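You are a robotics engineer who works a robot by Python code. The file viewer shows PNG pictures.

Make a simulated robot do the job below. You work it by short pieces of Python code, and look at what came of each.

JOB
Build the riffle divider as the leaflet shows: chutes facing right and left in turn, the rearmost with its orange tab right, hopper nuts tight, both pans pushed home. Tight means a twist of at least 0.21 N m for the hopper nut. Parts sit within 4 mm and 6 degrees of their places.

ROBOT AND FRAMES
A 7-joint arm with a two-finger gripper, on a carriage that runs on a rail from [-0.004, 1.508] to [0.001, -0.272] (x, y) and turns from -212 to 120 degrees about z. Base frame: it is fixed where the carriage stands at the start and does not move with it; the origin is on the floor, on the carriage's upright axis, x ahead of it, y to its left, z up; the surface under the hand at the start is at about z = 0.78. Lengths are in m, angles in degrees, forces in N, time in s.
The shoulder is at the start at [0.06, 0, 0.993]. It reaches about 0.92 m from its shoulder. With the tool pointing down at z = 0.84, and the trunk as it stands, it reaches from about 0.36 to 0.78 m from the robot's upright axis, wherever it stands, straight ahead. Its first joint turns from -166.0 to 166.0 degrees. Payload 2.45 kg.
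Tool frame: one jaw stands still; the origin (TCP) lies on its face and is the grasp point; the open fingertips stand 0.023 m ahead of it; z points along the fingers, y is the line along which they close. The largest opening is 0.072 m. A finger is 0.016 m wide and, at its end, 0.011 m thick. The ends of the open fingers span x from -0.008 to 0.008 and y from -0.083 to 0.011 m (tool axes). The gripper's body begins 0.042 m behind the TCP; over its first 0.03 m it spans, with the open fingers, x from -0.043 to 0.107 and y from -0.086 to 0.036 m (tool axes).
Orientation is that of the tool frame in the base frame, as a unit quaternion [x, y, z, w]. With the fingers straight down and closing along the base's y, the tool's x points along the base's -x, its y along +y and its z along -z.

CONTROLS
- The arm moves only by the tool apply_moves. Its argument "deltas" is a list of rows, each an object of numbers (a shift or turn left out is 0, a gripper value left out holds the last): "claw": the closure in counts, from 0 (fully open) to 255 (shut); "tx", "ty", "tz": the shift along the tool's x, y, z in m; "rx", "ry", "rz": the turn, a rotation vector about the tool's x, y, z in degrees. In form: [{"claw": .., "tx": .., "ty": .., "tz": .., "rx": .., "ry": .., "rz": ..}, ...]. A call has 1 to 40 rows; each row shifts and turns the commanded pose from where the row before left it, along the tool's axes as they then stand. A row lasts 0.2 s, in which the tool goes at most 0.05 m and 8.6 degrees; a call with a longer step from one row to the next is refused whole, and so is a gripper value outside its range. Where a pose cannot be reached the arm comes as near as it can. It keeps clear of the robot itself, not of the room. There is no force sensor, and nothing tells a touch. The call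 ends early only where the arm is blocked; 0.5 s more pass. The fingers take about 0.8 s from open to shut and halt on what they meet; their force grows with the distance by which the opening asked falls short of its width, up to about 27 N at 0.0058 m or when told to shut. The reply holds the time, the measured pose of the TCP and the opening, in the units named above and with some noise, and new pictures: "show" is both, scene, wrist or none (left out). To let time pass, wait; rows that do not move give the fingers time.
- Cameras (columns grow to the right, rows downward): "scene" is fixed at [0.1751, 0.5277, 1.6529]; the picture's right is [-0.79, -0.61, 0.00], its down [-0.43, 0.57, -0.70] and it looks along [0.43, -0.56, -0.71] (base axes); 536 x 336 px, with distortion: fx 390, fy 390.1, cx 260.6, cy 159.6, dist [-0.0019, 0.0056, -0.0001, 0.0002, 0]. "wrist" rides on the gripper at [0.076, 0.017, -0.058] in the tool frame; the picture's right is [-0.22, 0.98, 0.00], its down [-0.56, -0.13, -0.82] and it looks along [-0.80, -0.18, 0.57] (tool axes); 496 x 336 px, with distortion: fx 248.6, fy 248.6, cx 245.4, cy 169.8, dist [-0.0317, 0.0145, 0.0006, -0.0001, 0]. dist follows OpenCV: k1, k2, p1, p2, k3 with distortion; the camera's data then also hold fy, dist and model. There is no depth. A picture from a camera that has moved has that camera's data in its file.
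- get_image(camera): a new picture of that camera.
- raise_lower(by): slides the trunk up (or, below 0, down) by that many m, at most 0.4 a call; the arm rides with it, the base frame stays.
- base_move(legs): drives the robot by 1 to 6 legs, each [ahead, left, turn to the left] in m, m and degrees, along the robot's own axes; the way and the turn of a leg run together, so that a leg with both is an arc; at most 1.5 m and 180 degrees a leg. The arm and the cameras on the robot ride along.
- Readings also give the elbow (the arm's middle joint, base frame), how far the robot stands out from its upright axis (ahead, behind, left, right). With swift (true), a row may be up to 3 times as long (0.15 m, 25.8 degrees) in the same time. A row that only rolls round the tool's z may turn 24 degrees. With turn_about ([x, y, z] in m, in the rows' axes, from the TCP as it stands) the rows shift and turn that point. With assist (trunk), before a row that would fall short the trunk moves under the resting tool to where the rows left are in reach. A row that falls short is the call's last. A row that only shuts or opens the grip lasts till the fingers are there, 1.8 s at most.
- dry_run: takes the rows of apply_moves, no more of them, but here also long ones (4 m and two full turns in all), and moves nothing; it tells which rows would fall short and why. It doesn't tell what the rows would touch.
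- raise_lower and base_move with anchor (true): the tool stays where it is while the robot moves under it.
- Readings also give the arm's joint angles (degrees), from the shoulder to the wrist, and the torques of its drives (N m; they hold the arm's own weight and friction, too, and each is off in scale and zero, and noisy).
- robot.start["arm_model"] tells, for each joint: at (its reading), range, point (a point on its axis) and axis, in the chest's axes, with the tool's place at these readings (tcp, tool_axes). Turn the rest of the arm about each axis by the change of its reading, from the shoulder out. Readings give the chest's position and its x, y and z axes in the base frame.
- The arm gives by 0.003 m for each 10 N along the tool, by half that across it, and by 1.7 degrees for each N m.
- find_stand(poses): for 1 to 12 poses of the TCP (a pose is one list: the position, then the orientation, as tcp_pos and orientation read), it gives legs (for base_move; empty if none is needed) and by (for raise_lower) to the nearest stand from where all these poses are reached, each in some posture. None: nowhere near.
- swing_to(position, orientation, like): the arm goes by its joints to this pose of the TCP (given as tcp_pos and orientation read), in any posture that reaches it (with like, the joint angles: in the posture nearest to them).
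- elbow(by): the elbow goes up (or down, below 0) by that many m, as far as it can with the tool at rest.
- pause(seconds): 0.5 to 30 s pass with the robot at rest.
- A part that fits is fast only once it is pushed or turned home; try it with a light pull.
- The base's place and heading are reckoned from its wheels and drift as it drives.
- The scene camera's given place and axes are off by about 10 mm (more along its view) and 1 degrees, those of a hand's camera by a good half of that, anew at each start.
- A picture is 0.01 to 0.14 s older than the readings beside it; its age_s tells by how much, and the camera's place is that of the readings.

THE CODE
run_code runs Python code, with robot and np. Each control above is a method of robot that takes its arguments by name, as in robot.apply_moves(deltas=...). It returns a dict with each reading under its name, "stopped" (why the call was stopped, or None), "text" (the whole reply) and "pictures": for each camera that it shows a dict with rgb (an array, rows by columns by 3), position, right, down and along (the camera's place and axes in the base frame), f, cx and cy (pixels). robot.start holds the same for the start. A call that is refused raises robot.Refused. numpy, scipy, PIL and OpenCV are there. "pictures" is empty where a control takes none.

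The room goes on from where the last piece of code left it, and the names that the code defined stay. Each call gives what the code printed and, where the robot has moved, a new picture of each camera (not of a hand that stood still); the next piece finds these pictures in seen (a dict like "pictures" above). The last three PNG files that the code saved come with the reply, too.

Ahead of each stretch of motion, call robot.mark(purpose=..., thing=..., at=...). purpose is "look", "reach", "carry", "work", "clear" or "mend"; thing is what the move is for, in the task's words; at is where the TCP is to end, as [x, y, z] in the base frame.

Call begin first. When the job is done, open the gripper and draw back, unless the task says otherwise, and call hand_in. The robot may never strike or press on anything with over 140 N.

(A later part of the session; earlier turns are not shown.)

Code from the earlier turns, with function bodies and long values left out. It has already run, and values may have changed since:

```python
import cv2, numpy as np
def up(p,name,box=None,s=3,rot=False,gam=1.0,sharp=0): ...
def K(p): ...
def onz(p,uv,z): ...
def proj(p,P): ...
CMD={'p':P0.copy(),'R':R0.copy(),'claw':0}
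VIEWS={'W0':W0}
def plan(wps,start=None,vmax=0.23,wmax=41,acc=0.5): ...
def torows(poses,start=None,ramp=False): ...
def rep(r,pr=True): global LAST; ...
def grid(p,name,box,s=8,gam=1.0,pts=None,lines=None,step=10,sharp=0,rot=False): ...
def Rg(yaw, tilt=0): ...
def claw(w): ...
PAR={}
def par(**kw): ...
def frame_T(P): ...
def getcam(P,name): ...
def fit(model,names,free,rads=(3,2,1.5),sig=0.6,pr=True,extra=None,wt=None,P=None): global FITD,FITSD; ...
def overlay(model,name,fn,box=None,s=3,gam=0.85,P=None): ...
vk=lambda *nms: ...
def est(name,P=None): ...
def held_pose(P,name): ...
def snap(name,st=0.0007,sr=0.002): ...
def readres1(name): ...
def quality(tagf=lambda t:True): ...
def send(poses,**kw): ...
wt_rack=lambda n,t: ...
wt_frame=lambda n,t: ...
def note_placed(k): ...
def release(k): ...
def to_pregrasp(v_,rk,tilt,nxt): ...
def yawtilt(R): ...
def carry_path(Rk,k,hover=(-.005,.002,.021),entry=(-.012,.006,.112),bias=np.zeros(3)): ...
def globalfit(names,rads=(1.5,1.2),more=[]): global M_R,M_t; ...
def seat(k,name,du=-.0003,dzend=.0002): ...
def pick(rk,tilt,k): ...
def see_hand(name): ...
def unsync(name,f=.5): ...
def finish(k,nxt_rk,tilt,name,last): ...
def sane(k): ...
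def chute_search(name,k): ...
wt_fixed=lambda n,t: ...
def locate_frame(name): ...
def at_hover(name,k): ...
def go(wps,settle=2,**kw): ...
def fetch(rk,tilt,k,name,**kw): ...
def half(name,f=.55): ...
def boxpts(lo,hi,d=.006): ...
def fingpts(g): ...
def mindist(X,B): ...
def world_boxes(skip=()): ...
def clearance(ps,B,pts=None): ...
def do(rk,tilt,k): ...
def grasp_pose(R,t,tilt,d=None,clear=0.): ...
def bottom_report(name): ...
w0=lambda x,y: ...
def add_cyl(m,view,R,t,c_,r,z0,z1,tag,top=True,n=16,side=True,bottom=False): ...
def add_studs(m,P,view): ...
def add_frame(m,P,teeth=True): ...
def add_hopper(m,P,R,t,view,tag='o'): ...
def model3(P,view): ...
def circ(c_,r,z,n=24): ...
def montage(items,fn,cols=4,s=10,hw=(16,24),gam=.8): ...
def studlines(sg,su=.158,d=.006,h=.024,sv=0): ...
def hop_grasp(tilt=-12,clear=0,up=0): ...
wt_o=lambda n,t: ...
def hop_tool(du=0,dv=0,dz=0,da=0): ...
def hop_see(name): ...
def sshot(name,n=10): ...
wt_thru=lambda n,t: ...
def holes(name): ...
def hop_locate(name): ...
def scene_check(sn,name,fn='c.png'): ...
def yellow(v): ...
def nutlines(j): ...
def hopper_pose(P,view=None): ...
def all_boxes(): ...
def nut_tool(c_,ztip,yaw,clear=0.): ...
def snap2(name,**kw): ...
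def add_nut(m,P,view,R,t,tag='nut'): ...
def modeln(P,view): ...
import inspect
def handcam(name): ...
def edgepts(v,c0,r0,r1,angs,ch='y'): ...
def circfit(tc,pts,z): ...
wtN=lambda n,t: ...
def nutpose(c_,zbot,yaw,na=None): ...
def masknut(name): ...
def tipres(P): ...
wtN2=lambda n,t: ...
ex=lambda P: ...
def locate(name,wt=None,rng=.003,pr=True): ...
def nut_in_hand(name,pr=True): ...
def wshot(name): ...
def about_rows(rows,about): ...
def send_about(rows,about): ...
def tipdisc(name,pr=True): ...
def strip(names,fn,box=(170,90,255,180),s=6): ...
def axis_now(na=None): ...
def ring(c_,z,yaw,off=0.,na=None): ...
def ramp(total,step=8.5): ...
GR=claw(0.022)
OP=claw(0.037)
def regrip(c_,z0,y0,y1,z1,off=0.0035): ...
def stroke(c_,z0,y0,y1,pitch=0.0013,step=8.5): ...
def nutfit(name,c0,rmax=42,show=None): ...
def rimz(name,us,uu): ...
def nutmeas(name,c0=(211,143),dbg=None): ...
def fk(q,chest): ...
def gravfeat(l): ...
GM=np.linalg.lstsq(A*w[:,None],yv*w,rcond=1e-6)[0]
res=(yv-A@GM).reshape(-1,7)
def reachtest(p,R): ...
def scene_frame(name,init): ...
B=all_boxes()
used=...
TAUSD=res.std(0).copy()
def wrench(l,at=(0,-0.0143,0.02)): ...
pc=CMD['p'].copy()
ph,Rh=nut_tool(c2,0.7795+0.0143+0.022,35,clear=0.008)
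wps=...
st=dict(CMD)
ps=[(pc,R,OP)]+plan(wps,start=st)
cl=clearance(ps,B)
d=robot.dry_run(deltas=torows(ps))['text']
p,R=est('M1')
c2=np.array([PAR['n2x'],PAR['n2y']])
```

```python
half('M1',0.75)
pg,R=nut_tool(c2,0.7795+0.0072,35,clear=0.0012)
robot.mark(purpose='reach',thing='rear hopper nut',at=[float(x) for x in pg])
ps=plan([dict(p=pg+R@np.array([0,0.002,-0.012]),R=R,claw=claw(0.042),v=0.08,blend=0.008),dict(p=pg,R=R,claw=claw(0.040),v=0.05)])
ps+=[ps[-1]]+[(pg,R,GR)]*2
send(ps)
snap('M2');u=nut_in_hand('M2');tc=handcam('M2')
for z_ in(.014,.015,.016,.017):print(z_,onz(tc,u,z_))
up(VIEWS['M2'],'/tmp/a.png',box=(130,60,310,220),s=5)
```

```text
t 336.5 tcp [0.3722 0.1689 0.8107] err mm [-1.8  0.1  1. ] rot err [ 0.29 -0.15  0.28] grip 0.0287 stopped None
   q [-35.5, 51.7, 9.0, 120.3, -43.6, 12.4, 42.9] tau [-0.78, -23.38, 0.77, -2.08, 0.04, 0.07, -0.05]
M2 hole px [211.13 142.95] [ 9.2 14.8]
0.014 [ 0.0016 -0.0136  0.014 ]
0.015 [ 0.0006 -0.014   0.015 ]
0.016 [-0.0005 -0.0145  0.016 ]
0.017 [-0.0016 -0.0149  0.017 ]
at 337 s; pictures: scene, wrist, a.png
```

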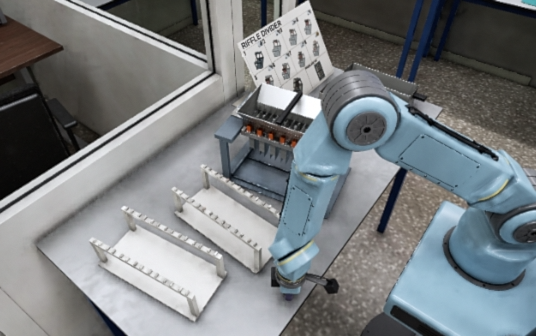

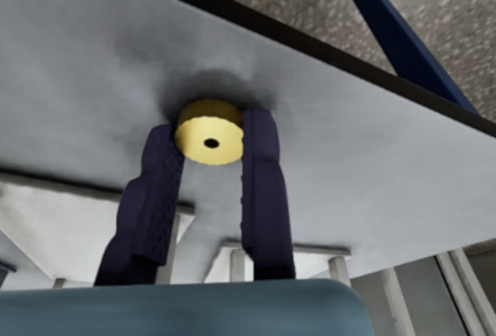

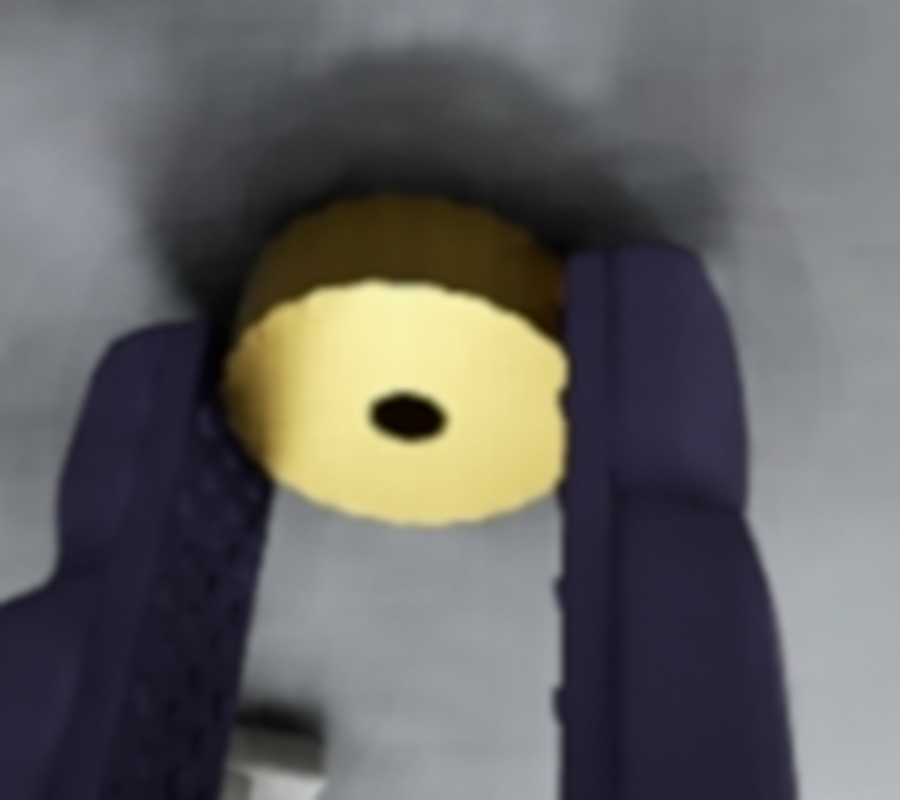

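```python
NA=np.array([-0.0002,-0.0143,0.0167]);NH=0.014
Rf,tf=frame_T(PAR);par(su2=(0.1597,.0007),sv2=(0,.0007))
XR=Rf@np.array([PAR['su2'],PAR['sv2'],PAR['zb']+PAR['sh']])+tf;print(XR);ZT=XR[2]
ph,Rh=nutpose(XR[:2],ZT+0.017,155)
robot.mark(purpose='carry',thing='rear hopper nut',at=[float(x) for x in ph])
z_before=LAST['chest position'][2]
r=robot.raise_lower(by=0.024);dz=r['chest position'][2]-z_before;print(dz,r['trunk travel left (down, up)'])
CMD['p']=CMD['p']+[-0.0008,0,dz+0.0005];rep(r)
wps=[dict(p=CMD['p']+[-0.002,0,0.10],R=Rg(38),blend=0.04),dict(p=[0.58,0.05,1.08],R=Rg(105),blend=0.08),dict(p=ph+[0,0.01,0.045],R=Rh,blend=0.03),dict(p=ph,R=Rh,v=0.08)]
ps=plan(wps);cl=clearance([(a,b_,claw(.029)) for a,b_,c_ in ps],B);print(len(ps),cl)
d=robot.dry_run(deltas=torows(ps))['text'];print(d,ph)
assert 'every row' in d and min(c[0] for c in cl)>=9 and min(c[1] for c in cl)>=9
send(ps+[ps[-1]]*3)
wshot('M3');overlay(model3,'M3','/tmp/a.png',box=(60,0,360,220),s=4)
```

```text
[ 0.7663 -0.1268  0.9849]
0.02089999999999992 [-0.59, 0.0]
t 337.5 tcp [0.3723 0.1671 0.8349] err mm [-0.9 -1.7  3.8] rot err [ 0.25 -0.04  0.28] grip 0.0287 stopped None
   q [-35.3, 51.5, 9.3, 120.3, -43.8, 12.7, 42.9] tau [-0.25, -23.77, 1.32, -1.9, 0.06, 0.16, -0.08]
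20 [(10, 66), (23, 66), (66, 62), (99, 50), (117, 53), (130, 70), (119, 89), (100, 107), (87, 125), (79, 141), (75, 124), (78, 97), (87, 66), (90, 36), (89, 24), (89, 24), (87, 24), (68, 19), (53, 18), (43, 18)]
every row is in reach [ 0.7604 -0.1398  1.0326]
t 342.2 tcp [ 0.7598 -0.1399  1.0371] err mm [-0.6 -0.1  4.5] rot err [ 0.11 -0.02 -0.18] grip 0.0287 stopped None
   q [15.2, 67.0, 45.1, 43.0, -70.7, 97.0, -170.1] tau [-0.43, -32.26, 4.14, -5.78, 0.21, -0.02, -0.01]
at 342 s; pictures: scene, wrist, a.png
```

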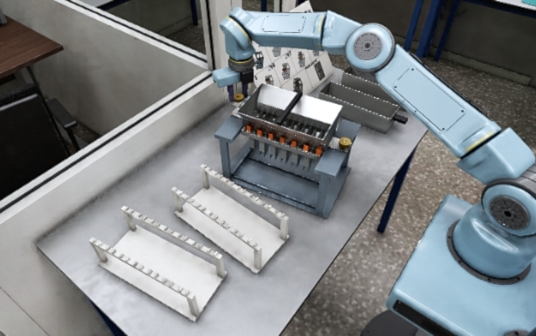

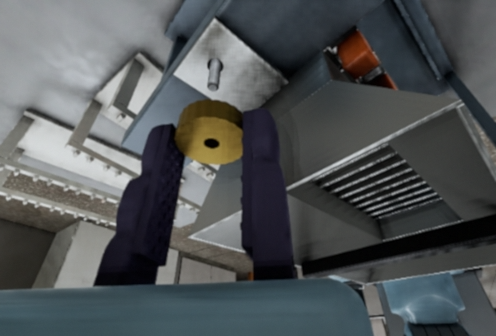

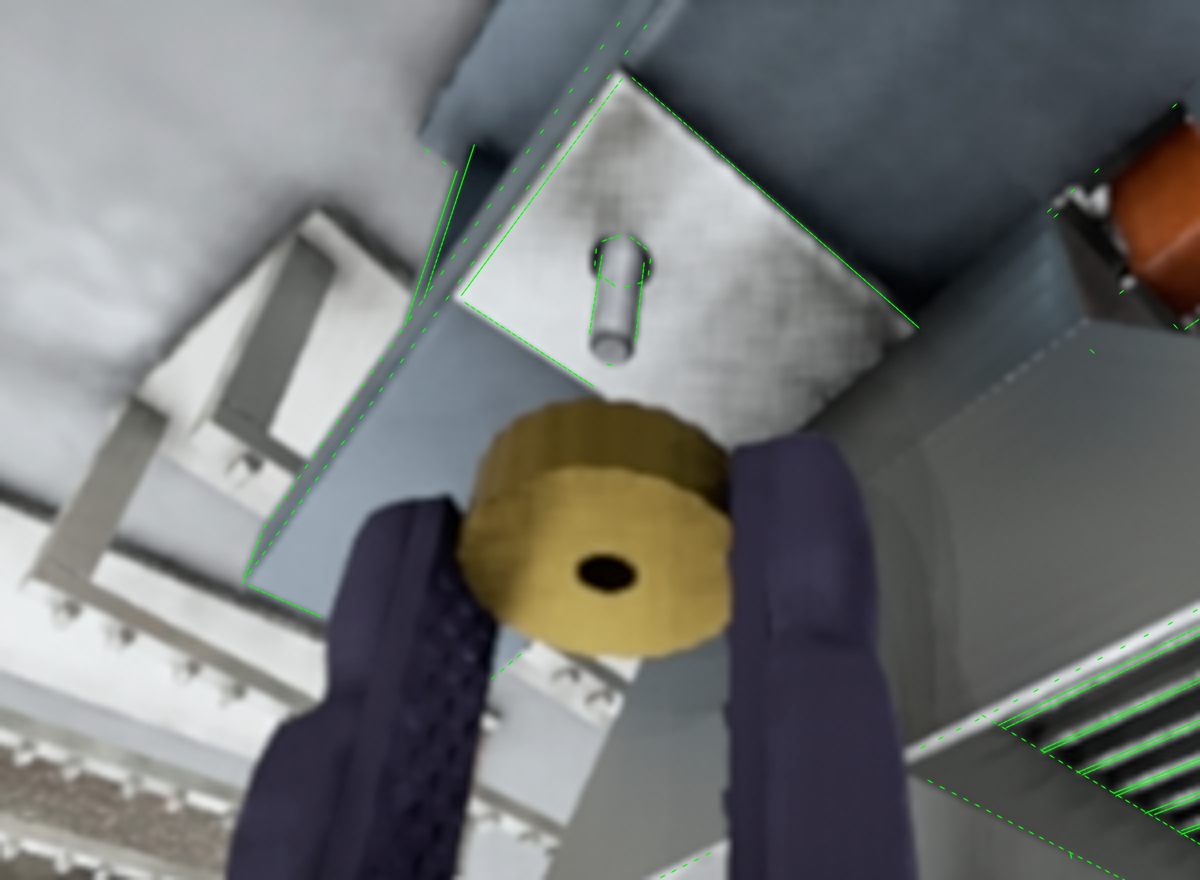

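```python
VIEWS['M3']['cp']=VIEWS['M3']['cp']+[0,0,0.004];CMD['p']=CMD['p']+[0,0,0.004]
grid(getcam(PAR,'M3'),'/tmp/b.png',(192,50,237,100),20,gam=0.9)
TIPR={'M3':np.array([212.6,86.9])}
def tipresR(P):
    R,t=frame_T(P);X=R@np.array([P['su2'],P['sv2'],P['zb']+P['sh']])+t
    return np.concatenate([(proj(getcam(P,n),X[None])[0]-u)/0.25 for n,u in TIPR.items()])
par(ou=(PAR['ou'],.0006),ov=(PAR['ov'],.0006),oa=(0,.003))
fit(model3,['M3'],vk('M3')+['fx','fy','fa','su2','sv2','ou','ov','oa'],rads=(3,2,1.5,1.5),wt=wtN2,extra=lambda P:np.r_[readres1('M3')(P),tipresR(P)])
print({k:(round(PAR[k],4),round(FITSD[k],4)) for k in['fx','fy','fa','su2','sv2','ou','ov','oa']},np.round([PAR[k] for k in vk('M3')],4),tipresR(PAR))
p,R=est('M3');Rf,tf=frame_T(PAR);XR=Rf@np.array([PAR['su2'],PAR['sv2'],PAR['zb']+PAR['sh']])+tf;print(XR,p,'tip in tool',R.T@(XR-p),'down in tool',R.T@[0,0,-1.])
nut_in_hand('M3');overlay(model3,'M3','/tmp/a.png',box=(130,0,310,130),s=7)
```

```text
[('M3', 247, 0.19)]
{'fx': (np.float64(0.6106), np.float64(0.0005)), 'fy': (np.float64(-0.1559), np.float64(0.0007)), 'fa': (np.float64(0.1895), np.float64(0.0021)), 'su2': (np.float64(0.1592), np.float64(0.0002)), 'sv2': (np.float64(-0.0004), np.float64(0.0004)), 'ou': (np.float64(0.0002), np.float64(0.0002)), 'ov': (np.float64(0.0001), np.float64(0.0004)), 'oa': (np.float64(0.0003), np.float64(0.0019))} [ 0.001   0.0006  0.0002 -0.0009  0.0012 -0.0007] [-0.2385 -0.0107]
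[ 0.767  -0.1262  0.9849] [ 0.759  -0.1405  1.0368] tip in tool [ 0.0013 -0.0163  0.0519] down in tool [0.0016 0.0009 1.    ]
M3 hole px [211.2  142.95] [ 9.2 14.9]
at 342 s; pictures: b.png, a.png
```

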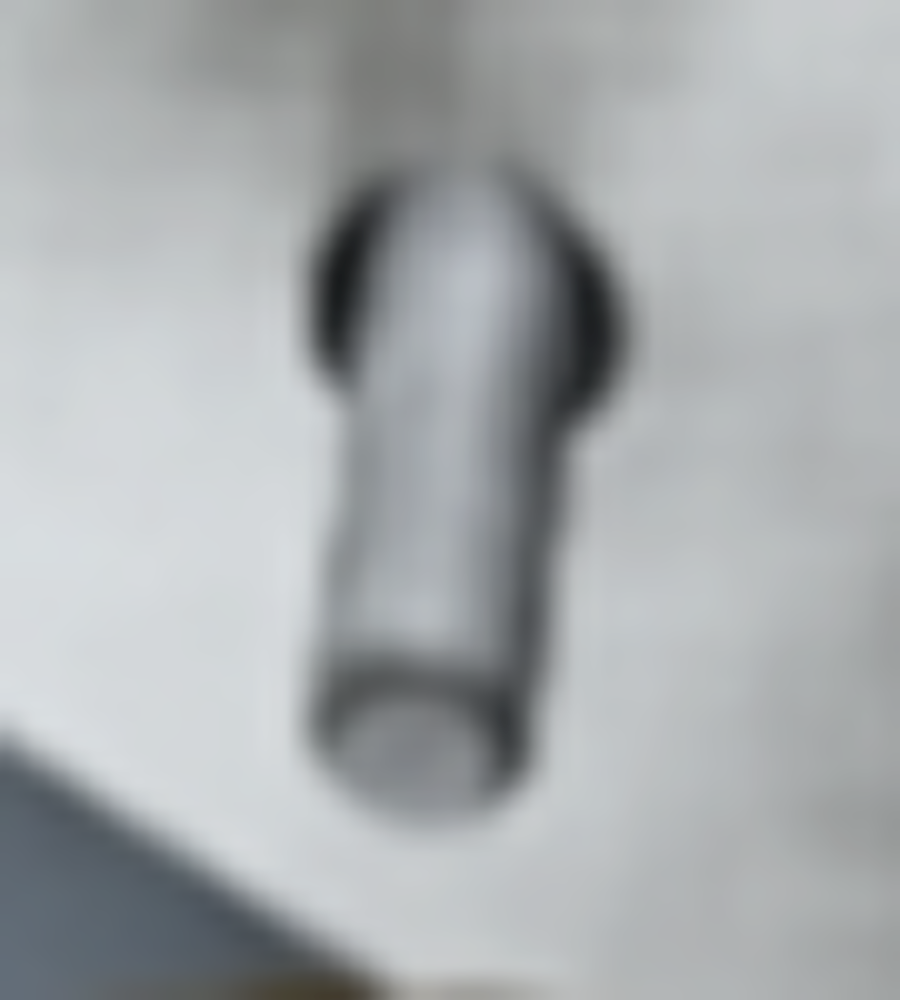

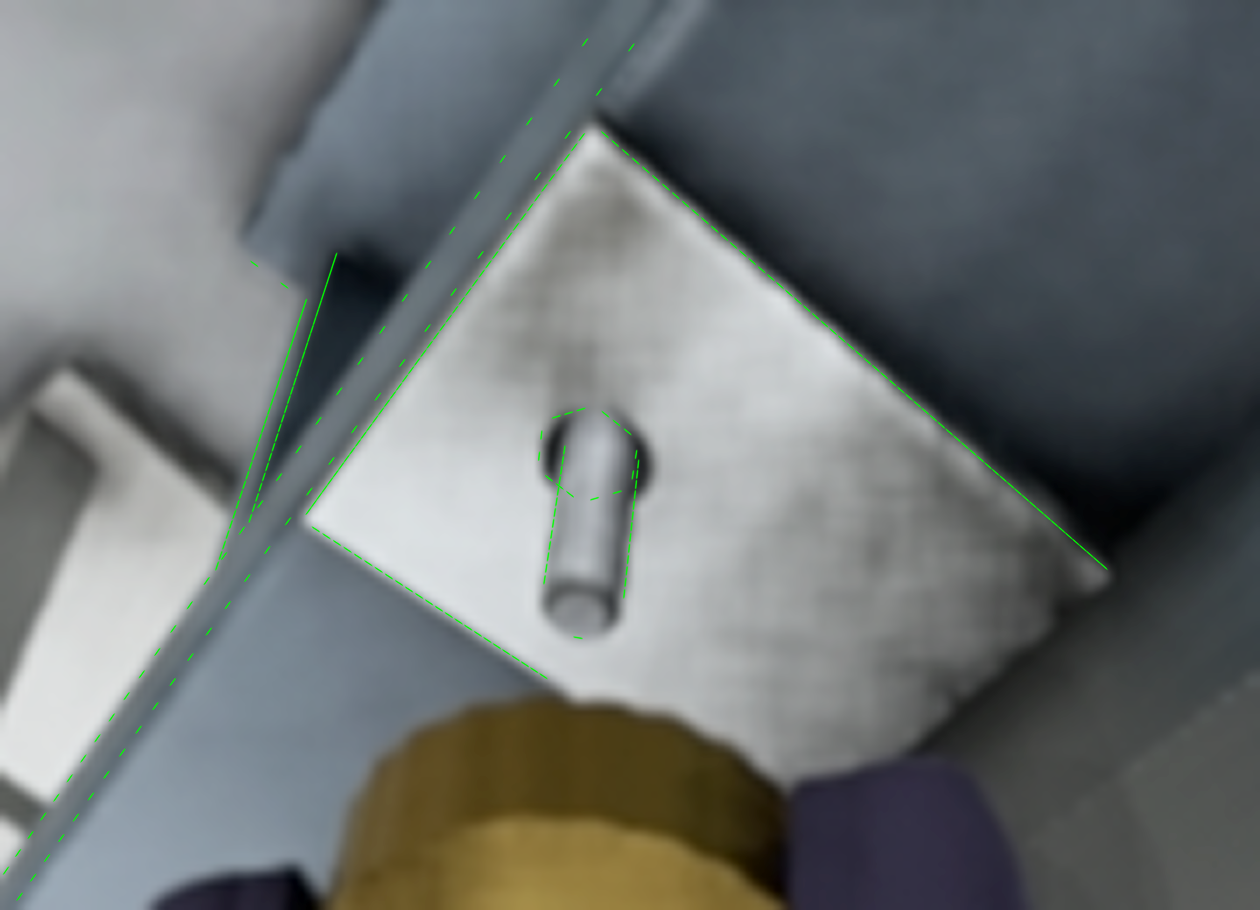

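```python
TIPR['M3']=np.array([212.4,87.6])
fit(model3,['M3'],vk('M3')+['fx','fy','fa','su2','sv2','ou','ov','oa'],rads=(2,1.5),wt=wtN2,extra=lambda P:np.r_[readres1('M3')(P),tipresR(P)])
p,R=est('M3');Rf,tf=frame_T(PAR);XR=Rf@np.array([PAR['su2'],PAR['sv2'],PAR['zb']+PAR['sh']])+tf;print(XR,p,'tip in tool',R.T@(XR-p),tipresR(PAR))
half('M3',0.8)
p,R=nutpose(XR[:2],ZT+0.002,152);print(p)
ps=plan([dict(p=p+[0,0,.006],R=R,v=0.05,blend=0.004),dict(p=p,R=R,v=0.03)])
send(ps+[ps[-1]]*3)
wshot('M4');p,R=locate('M4');print('tip in tool',R.T@(XR-p),'down in tool',R.T@[0,0,-1.],'seen-cmd',p-CMD['p'])
overlay(model3,'M4','/tmp/a.png',box=(130,20,310,180),s=6)
```

```text
[('M3', 249, 0.2)]
[ 0.7668 -0.1259  0.9849] [ 0.759  -0.1405  1.0368] tip in tool [ 0.0009 -0.0165  0.0519] [-0.0915 -0.0829]
[ 0.7602 -0.1386  1.0176]
t 343.5 tcp [ 0.7615 -0.1376  1.0177] err mm [1.3 1.  0.1] rot err [-0.17 -0.19  0.09] grip 0.0287 stopped None
   q [15.1, 68.2, 44.8, 44.0, -70.4, 94.3, -165.5] tau [-0.42, -32.68, 4.53, -6.09, 0.18, -0.06, -0.02]
[('M4', 238, 0.24)]
tip in tool [-0.0003 -0.0136  0.0328] down in tool [-0.0027 -0.0011  1.    ] seen-cmd [0.0004 0.0006 0.0001]
at 344 s; pictures: scene, wrist, a.png
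```

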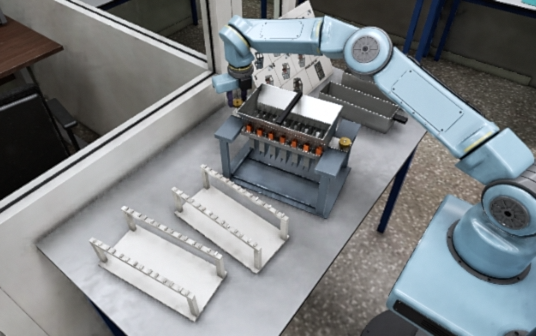

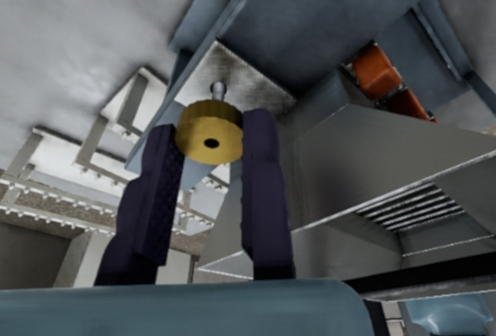

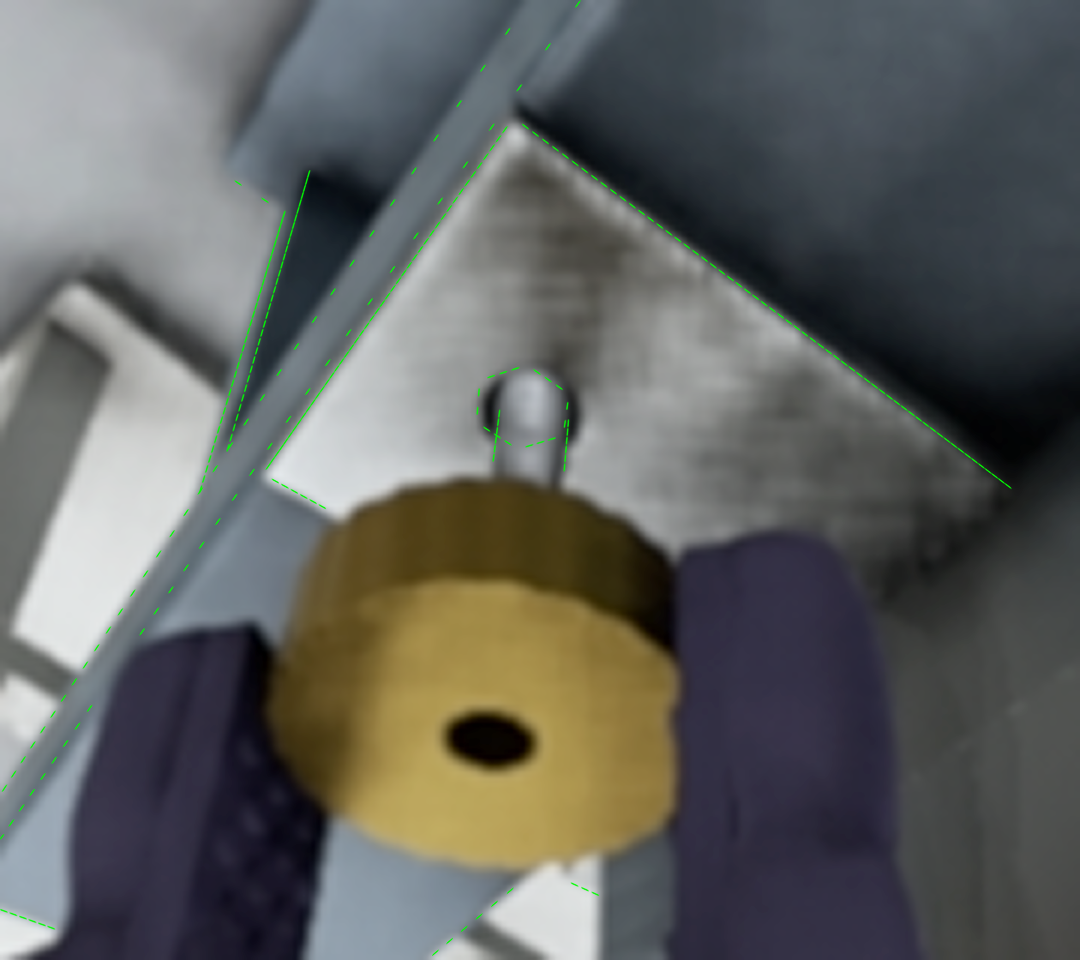

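```python
half('M4',0.6)
p,R=nutpose(XR[:2],ZT-0.004,152)
robot.mark(purpose='carry',thing='rear hopper nut',at=[float(x) for x in nutpose(XR[:2],ZT-0.016,152)[0]])
w0=wrench(LAST);print(np.round(w0,2))
ps=plan([dict(p=p,R=R,v=0.012)]);r=send(ps);w1=wrench(r);print(np.round(w1,2))
if w1[2]-w0[2]>-5 and r['tcp_pos'][2]-CMD['p'][2]<0.0025:
    p,R=nutpose(XR[:2],ZT-0.0162,152)
    ps=plan([dict(p=p,R=R,v=0.016)]);r=send(ps+[ps[-1]]);print(np.round(wrench(r),2))
wshot('M5');p,R=locate('M5');print('tip in tool',R.T@(XR-p),'down in tool',R.T@[0,0,-1.],'seen-cmd',p-CMD['p'])
overlay(model3,'M5','/tmp/a.png',box=(130,20,310,180),s=6)
```

```text
[-0.21 -0.09  0.93  0.03 -0.04 -0.01]
t 344.5 tcp [ 0.7599 -0.1385  1.0117] err mm [-0.3  0.1  0.1] rot err [-0.19 -0.31  0.12] grip 0.0287 stopped None
   q [15.3, 68.6, 44.8, 44.6, -70.2, 93.4, -164.9] tau [-1.07, -31.24, 4.35, -6.09, 0.11, 0.05, -0.09]
[-0.27  0.44 -0.34 -0.15  0.08  0.05]
t 345.6 tcp [ 0.7608 -0.1392  1.0013] err mm [ 0.6 -0.6  1.9] rot err [-0.08 -0.33  0.09] grip 0.0287 stopped None
   q [15.5, 69.3, 44.7, 44.9, -70.1, 92.1, -164.2] tau [-1.2, -29.92, 4.02, -4.86, 0.31, 0.03, -0.07]
[-0.42  0.77 -3.4   0.01 -0.    0.03]
[('M5', 204, 0.25)]
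tip in tool [-0.001  -0.0148  0.0165] down in tool [-0.0037  0.0004  1.    ] seen-cmd [ 0.0004 -0.0008  0.002 ]
at 346 s; pictures: scene, wrist, a.png
```

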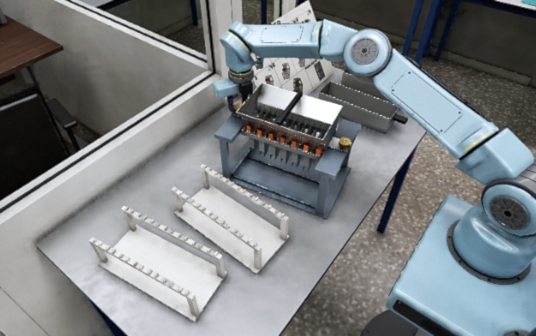

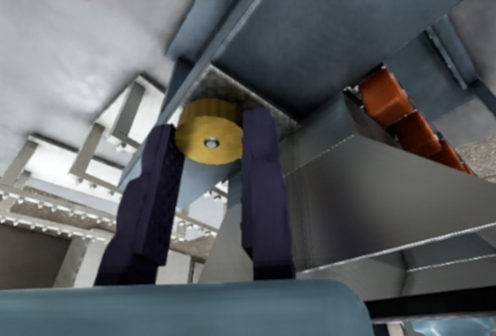

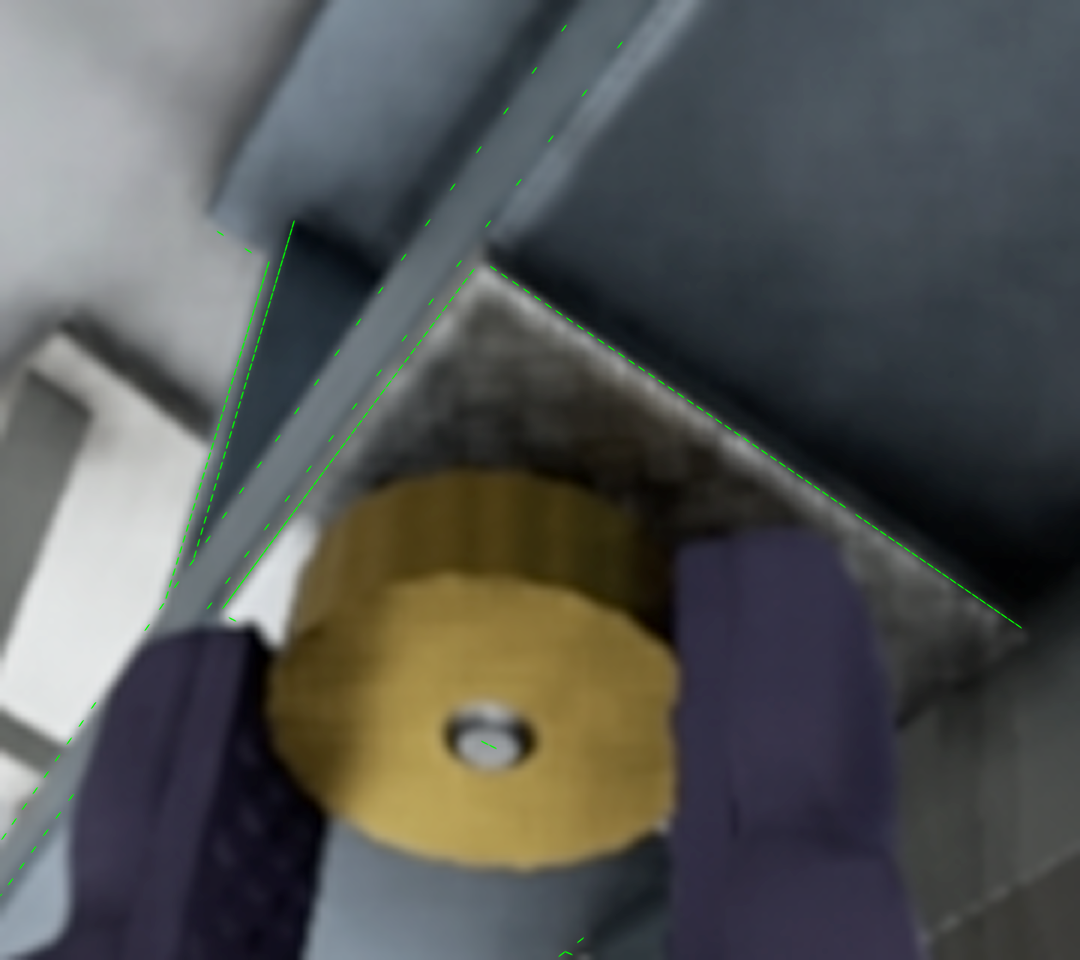

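```python
NA=np.array([-0.0005,-0.0143,0.017])
AXR=axis_now()[:2]+np.array([0.0002,-0.0004]);z=CMD['p'][2]-0.0003;print(AXR,XR)
ps=stroke(AXR,z,152,-165,pitch=0.0012);print(len(ps))
d=robot.dry_run(deltas=torows(ps))['text'];print(d)
cl=clearance([(a,b_,claw(.029)) for a,b_,c_ in ps],all_boxes());print(min(c[0] for c in cl),min(c[1] for c in cl))
assert 'every row' in d
robot.mark(purpose='work',thing='rear hopper nut',at=[float(x) for x in ps[-1][0]])
r=send(ps);print(np.round(wrench(r),2));z=CMD['p'][2]
wshot('M6');p,R=locate('M6');print('tip in tool',R.T@(XR-p),'seen-cmd',p-CMD['p'],p)
strip(['M5','M6'],'/tmp/a.png')
```

```text
[ 0.7667 -0.1261] [ 0.7668 -0.1259  0.9849]
39
every row is in reach
9 9
t 353.7 tcp [ 0.7709 -0.1403  1.0005] err mm [ 0.  -0.5  2.5] rot err [-0.07 -0.36  0.17] grip 0.0287 stopped None
   q [6.6, 67.3, 16.9, 39.2, -42.3, 88.8, 143.3] tau [-0.86, -30.89, 1.2, -6.07, 0.35, 0.78, -0.05]
[-4.51  0.35 -1.54  0.03  0.   -0.04]
[('M6', 255, 0.25)]
tip in tool [-0.0005 -0.0148  0.0148] seen-cmd [ 0.0002 -0.0003  0.0016] [ 0.7711 -0.1401  0.9996]
at 354 s; pictures: scene, wrist, a.png
```

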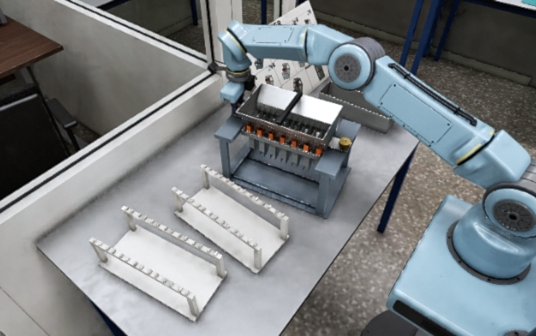

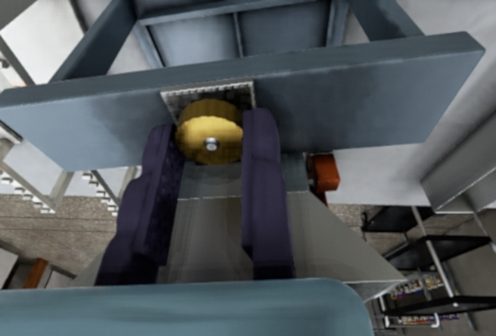

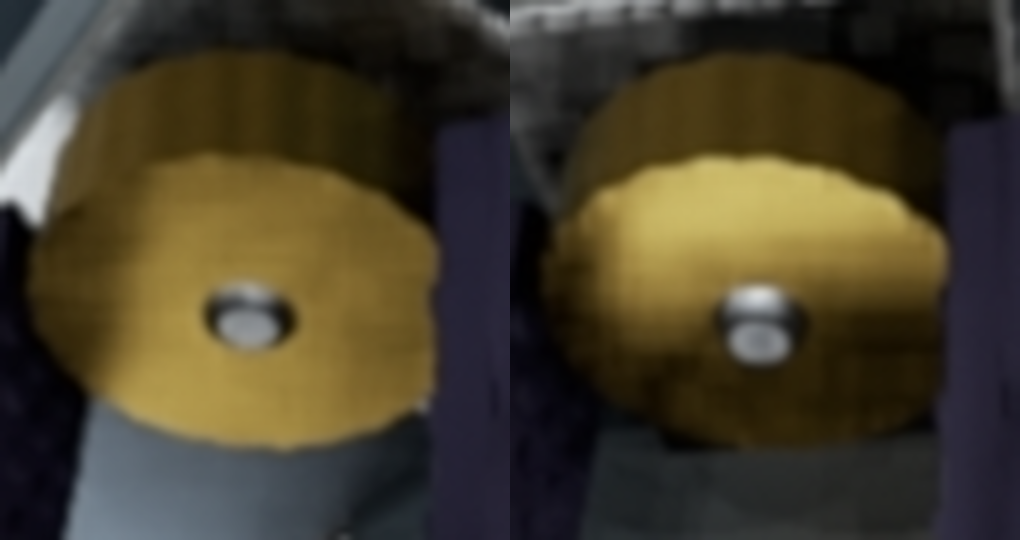

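```python
OP=claw(0.0365)
def cycle(tag,ax,ztop,yend=-165,ystart=148,yfrom=-165):
    # open, swing back, look, grip at the right height, turn
    z0=CMD['p'][2]
    ps=[(*ring(ax,z0,yfrom),OP),(*ring(ax,z0,yfrom,0.003),OP)]+[(*ring(ax,z0,yfrom+a,0.003),OP) for a in ramp(ystart-yfrom)]
    d=robot.dry_run(deltas=torows(ps[:40]))['text'];assert 'every row' in d,d
    send(ps)
    wshot(tag);p,R=locate(tag);e=p-CMD['p'];print('seen-cmd',np.round(e*1e3,1),'z',round(p[2],4))
    CMD['p'][2]+=0.8*e[2]
    zg=ztop+0.0172
    ps=[(*ring(ax,zg,ystart,0.0006),OP),(*ring(ax,zg,ystart,0.0006),GR)]+stroke(ax,zg,ystart,yend,pitch=0.0011)
    r=send(ps);w=wrench(r);print('wrench',np.round(w,2));wshot(tag+'e');return w
w=cycle('M7',AXR,ZT-0.002)
if abs(w[5])<0.17: w=cycle('M8',AXR,ZT-0.0029)
strip(['M6','M7e','M8e'],'/tmp/a.png')
```

```text
t 362.3 tcp [ 0.7585 -0.1441  0.9984] err mm [ 0.5 -3.   0.4] rot err [-0.28 -0.16  0.42] grip 0.0368 stopped None
   q [16.6, 69.6, 47.1, 46.1, -72.5, 92.4, -159.6] tau [-0.47, -32.1, 4.45, -5.82, 0.23, -0.17, -0.05]
[('M7', 175, 0.38)]
seen-cmd [ 0.4 -0.8  0.2] z 0.9982
t 370.9 tcp [ 0.7721 -0.1397  0.9991] err mm [ 1.2  0.1 -0. ] rot err [ 0.14 -0.21  0.29] grip 0.0287 stopped None
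   q [6.1, 67.4, 15.3, 38.7, -40.8, 89.1, 142.4] tau [1.64, -34.73, 0.87, -8.2, -0.08, 0.26, -0.1]
wrench [-2.43 -2.75  3.49  0.22 -0.04  0.03]
t 379.6 tcp [ 0.7584 -0.1429  1.0007] err mm [ 0.4 -1.8  1.6] rot err [-0.06 -0.22  0.06] grip 0.0359 stopped None
   q [16.2, 69.1, 45.3, 46.1, -70.4, 91.7, -159.7] tau [-1.23, -30.94, 3.97, -6.17, 0.24, 0.02, -0.05]
[('M8', 181, 0.26)]
seen-cmd [ 0.5 -1.9  2.2] z 1.0013
t 388.5 tcp [ 0.7714 -0.1395  0.9975] err mm [ 0.5  0.3 -0.7] rot err [ 0.26 -0.2  -0.18] grip 0.0282 stopped None
   q [6.3, 67.8, 15.9, 38.6, -41.2, 89.0, 143.0] tau [0.81, -33.87, 0.5, -7.76, -0.07, 0.17, -0.05]
wrench [-1.74 -2.01  1.63  0.06 -0.03 -0.01]
at 389 s; pictures: scene, wrist, a.png
```

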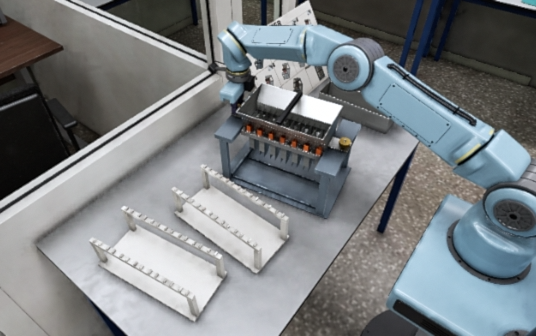

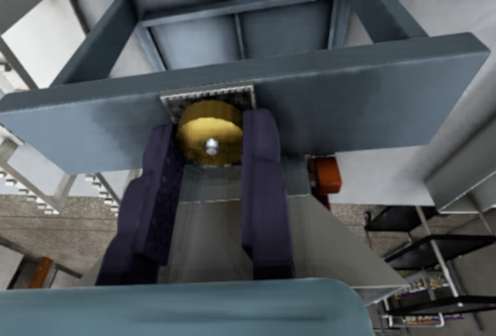

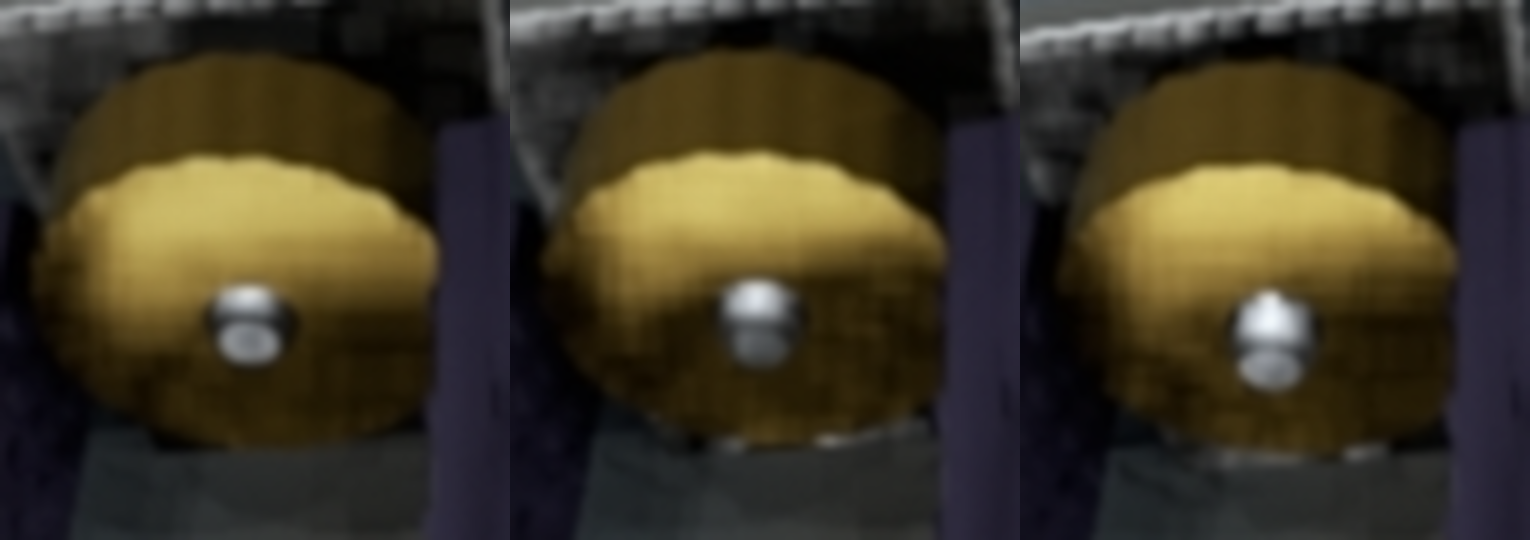

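```python
w=cycle('M9',AXR,ZT-0.0041,yend=-90)
y=-90;z=CMD['p'][2]
if abs(w[5])<0.17:
    for y1 in(-135,-180):
        ps=stroke(AXR,z,y,y1,pitch=0.001);r=send(ps);z=CMD['p'][2];y=y1;w=wrench(r);print(np.round(w,2))
        if abs(w[5])>0.17:break
print('yaw',y);wshot('M10');strip(['M8e','M9e','M10'],'/tmp/a.png')
```

```text
t 397.2 tcp [ 0.758  -0.1429  0.9997] err mm [ 0.  -1.8  1.5] rot err [-0.2  -0.3   0.06] grip 0.036 stopped None
   q [16.3, 68.9, 45.1, 46.4, -70.1, 91.4, -159.5] tau [-0.35, -31.27, 4.65, -5.56, 0.22, -0.12, -0.02]
[('M9', 172, 0.2)]
seen-cmd [ 0.2 -1.6  1.2] z 0.9995
t 404.0 tcp [ 0.7819 -0.1255  0.9977] err mm [0.9 0.1 0.4] rot err [ 0.49  0.   -0.  ] grip 0.0289 stopped None
   q [5.7, 71.9, 22.9, 30.5, -50.5, 95.4, 67.1] tau [3.88, -34.09, 0.12, -7.74, -0.94, -0.24, -0.06]
wrench [-0.58 -5.83  1.18  0.09 -0.06 -0.05]
t 405.6 tcp [ 0.7774 -0.1364  0.9978] err mm [ 0.2 -0.5  0.7] rot err [ 0.24 -0.27  0.03] grip 0.0289 stopped None
   q [6.5, 70.1, 20.5, 33.7, -47.2, 93.0, 112.3] tau [3.15, -33.17, 0.13, -6.97, -0.54, 0.41, -0.06]
[-4.18 -4.87  0.8   0.16 -0.05 -0.06]
t 407.4 tcp [ 0.7682 -0.141   0.9971] err mm [ 1.  -0.6  0.1] rot err [-0.11 -0.23 -0.  ] grip 0.0289 stopped None
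   q [5.9, 66.6, 13.7, 40.7, -38.7, 87.4, 158.1] tau [1.14, -33.71, 0.07, -7.57, -0.34, 0.19, -0.03]
[-2.58 -2.43  1.66 -0.11 -0.05 -0.04]
yaw -180
at 407 s; pictures: scene, wrist, a.png
```

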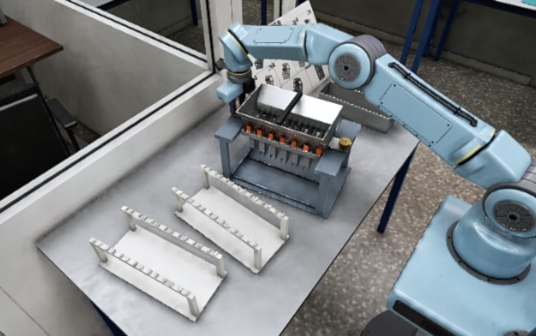

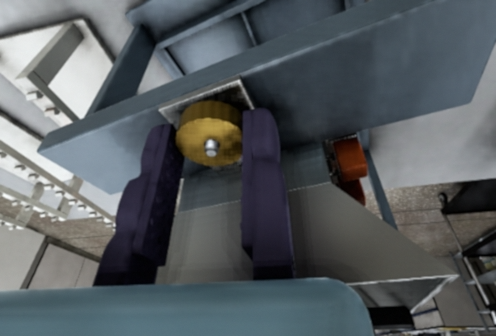

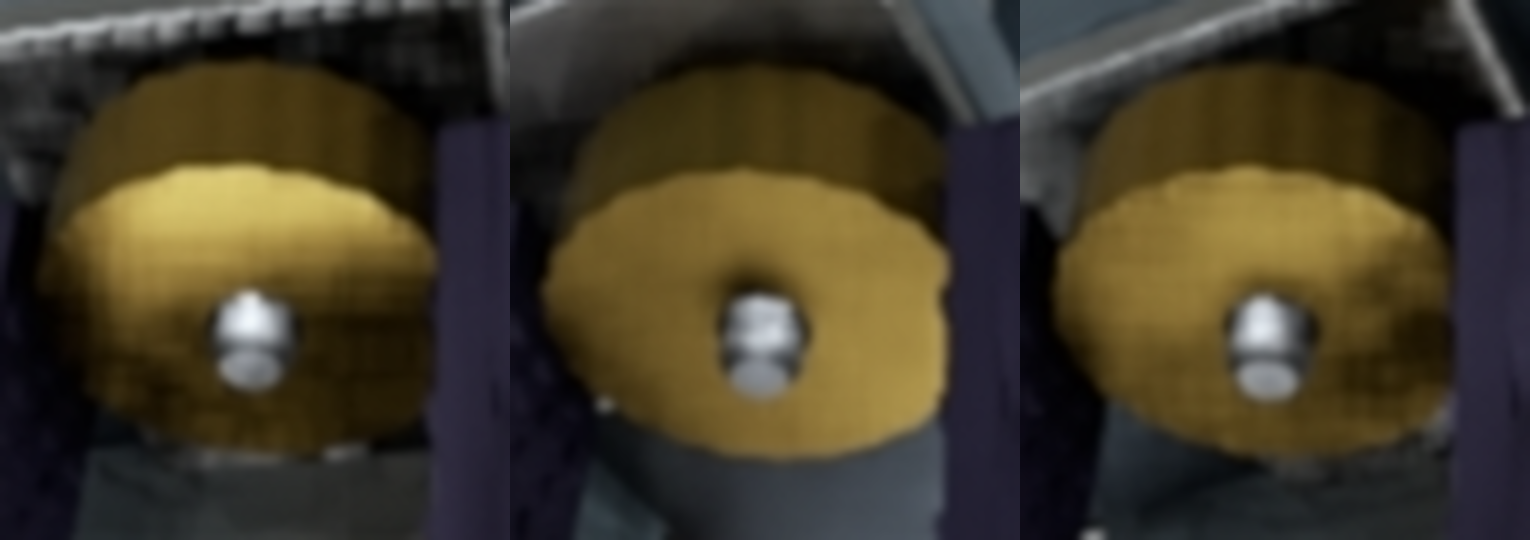

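```python
AXR=AXR+np.array([0.0002,0.0005])
w=cycle('M11',AXR,ZT-0.0051,yend=10,ystart=130,yfrom=-180)
y=10;z=CMD['p'][2]
if abs(w[5])<0.19:
    for y1 in(-25,-60,-95,-130,-165):
        ps=stroke(AXR,z,y,y1,pitch=0.001);r=send(ps);z=CMD['p'][2];y=y1;w=wrench(r);print(np.round(w,2))
        if abs(w[5])>0.19:break
print('yaw',y);wshot('M12');strip(['M10','M11','M12'],'/tmp/a.png')
```

```text
t 416.0 tcp [ 0.7551 -0.1413  0.9981] err mm [ 1.1 -4.2  1.1] rot err [-0.05 -0.1   0.46] grip 0.0365 stopped None
   q [16.9, 68.7, 46.0, 48.3, -70.5, 90.5, -140.3] tau [-0.59, -31.13, 4.64, -5.91, 0.1, -0.06, 0.01]
[('M11', 128, 0.29)]
seen-cmd [ 0.1 -2.7  0.8] z 0.9978
t 420.2 tcp [ 0.7636 -0.1123  0.999 ] err mm [-0.3 -0.7  2.4] rot err [-0.1  -0.12  0.1 ] grip 0.0286 stopped None
   q [10.1, 68.1, 34.8, 43.1, -60.0, 90.2, -22.8] tau [1.15, -30.3, 1.6, -6.56, -0.45, 0.14, 0.02]
wrench [-0.93 -2.66 -2.39 -0.06  0.07 -0.03]
t 421.8 tcp [ 0.7733 -0.1129  0.998 ] err mm [ 0.8 -0.4  1.5] rot err [-0.11  0.02  0.04] grip 0.0286 stopped None
   q [7.5, 69.6, 29.5, 37.4, -55.8, 92.5, 7.8] tau [1.87, -32.67, 1.05, -7.73, -0.69, -0.45, -0.01]
[ 1.86 -3.42 -0.44 -0.   -0.01 -0.06]
t 423.4 tcp [ 0.7793 -0.1188  0.9977] err mm [ 0.3 -0.7  1.3] rot err [0.17 0.3  0.16] grip 0.0286 stopped None
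   q [5.6, 71.3, 24.1, 31.7, -51.8, 95.4, 38.1] tau [2.55, -32.63, -0.12, -7.94, -0.75, -0.16, 0.08]
[ 0.2  -4.35 -0.33 -0.01  0.02 -0.17]
t 424.9 tcp [ 0.7825 -0.126   0.9966] err mm [1.3 0.4 0.3] rot err [ 0.16 -0.01  0.38] grip 0.0286 stopped None
   q [5.9, 72.1, 23.6, 30.2, -51.6, 95.8, 71.5] tau [1.63, -32.38, 0.68, -7.26, -0.29, 0.3, 0.17]
[-1.69 -2.7  -0.37  0.04  0.   -0.24]
yaw -95
at 425 s; pictures: scene, wrist, a.png
```

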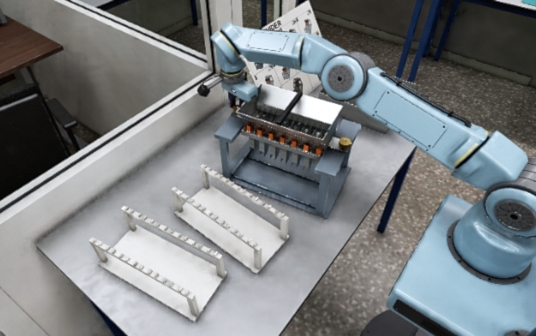

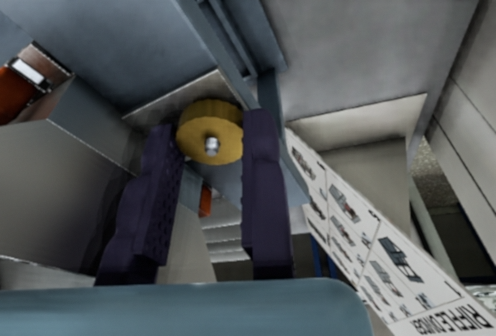

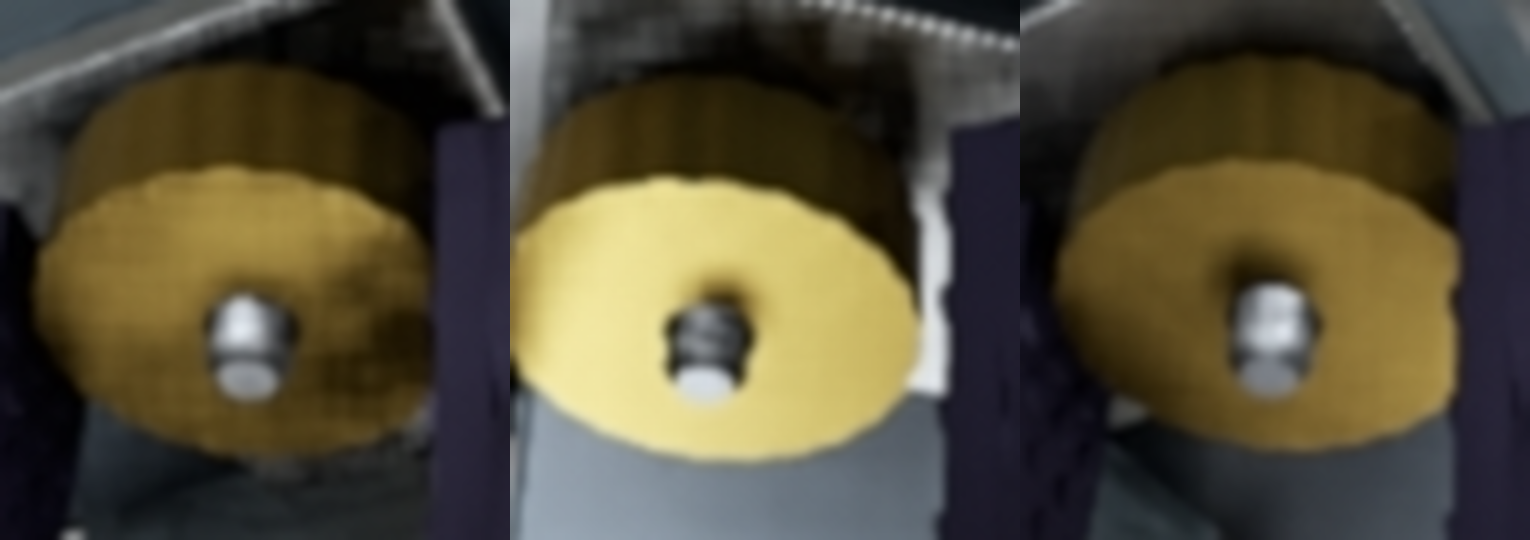

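```python
ps=stroke(AXR,z,y,-115,pitch=0.001);r=send(ps);z=CMD['p'][2];y=-115;w=wrench(r);print(np.round(w,2))
wshot('M13');strip(['M12','M13'],'/tmp/a.png',box=(170,90,255,170),s=9)
```

```text
t 426.0 tcp [ 0.7808 -0.1336  0.9977] err mm [ 0.7 -2.4  1.4] rot err [-0.01 -0.41  0.66] grip 0.0294 stopped None
   q [6.2, 70.9, 21.2, 32.6, -48.5, 93.4, 91.9] tau [-0.8, -33.21, 1.32, -6.98, 0.24, 0.19, 0.22]
[-0.2   0.5  -0.44 -0.09 -0.04 -0.24]
at 426 s; pictures: scene, wrist, a.png
```

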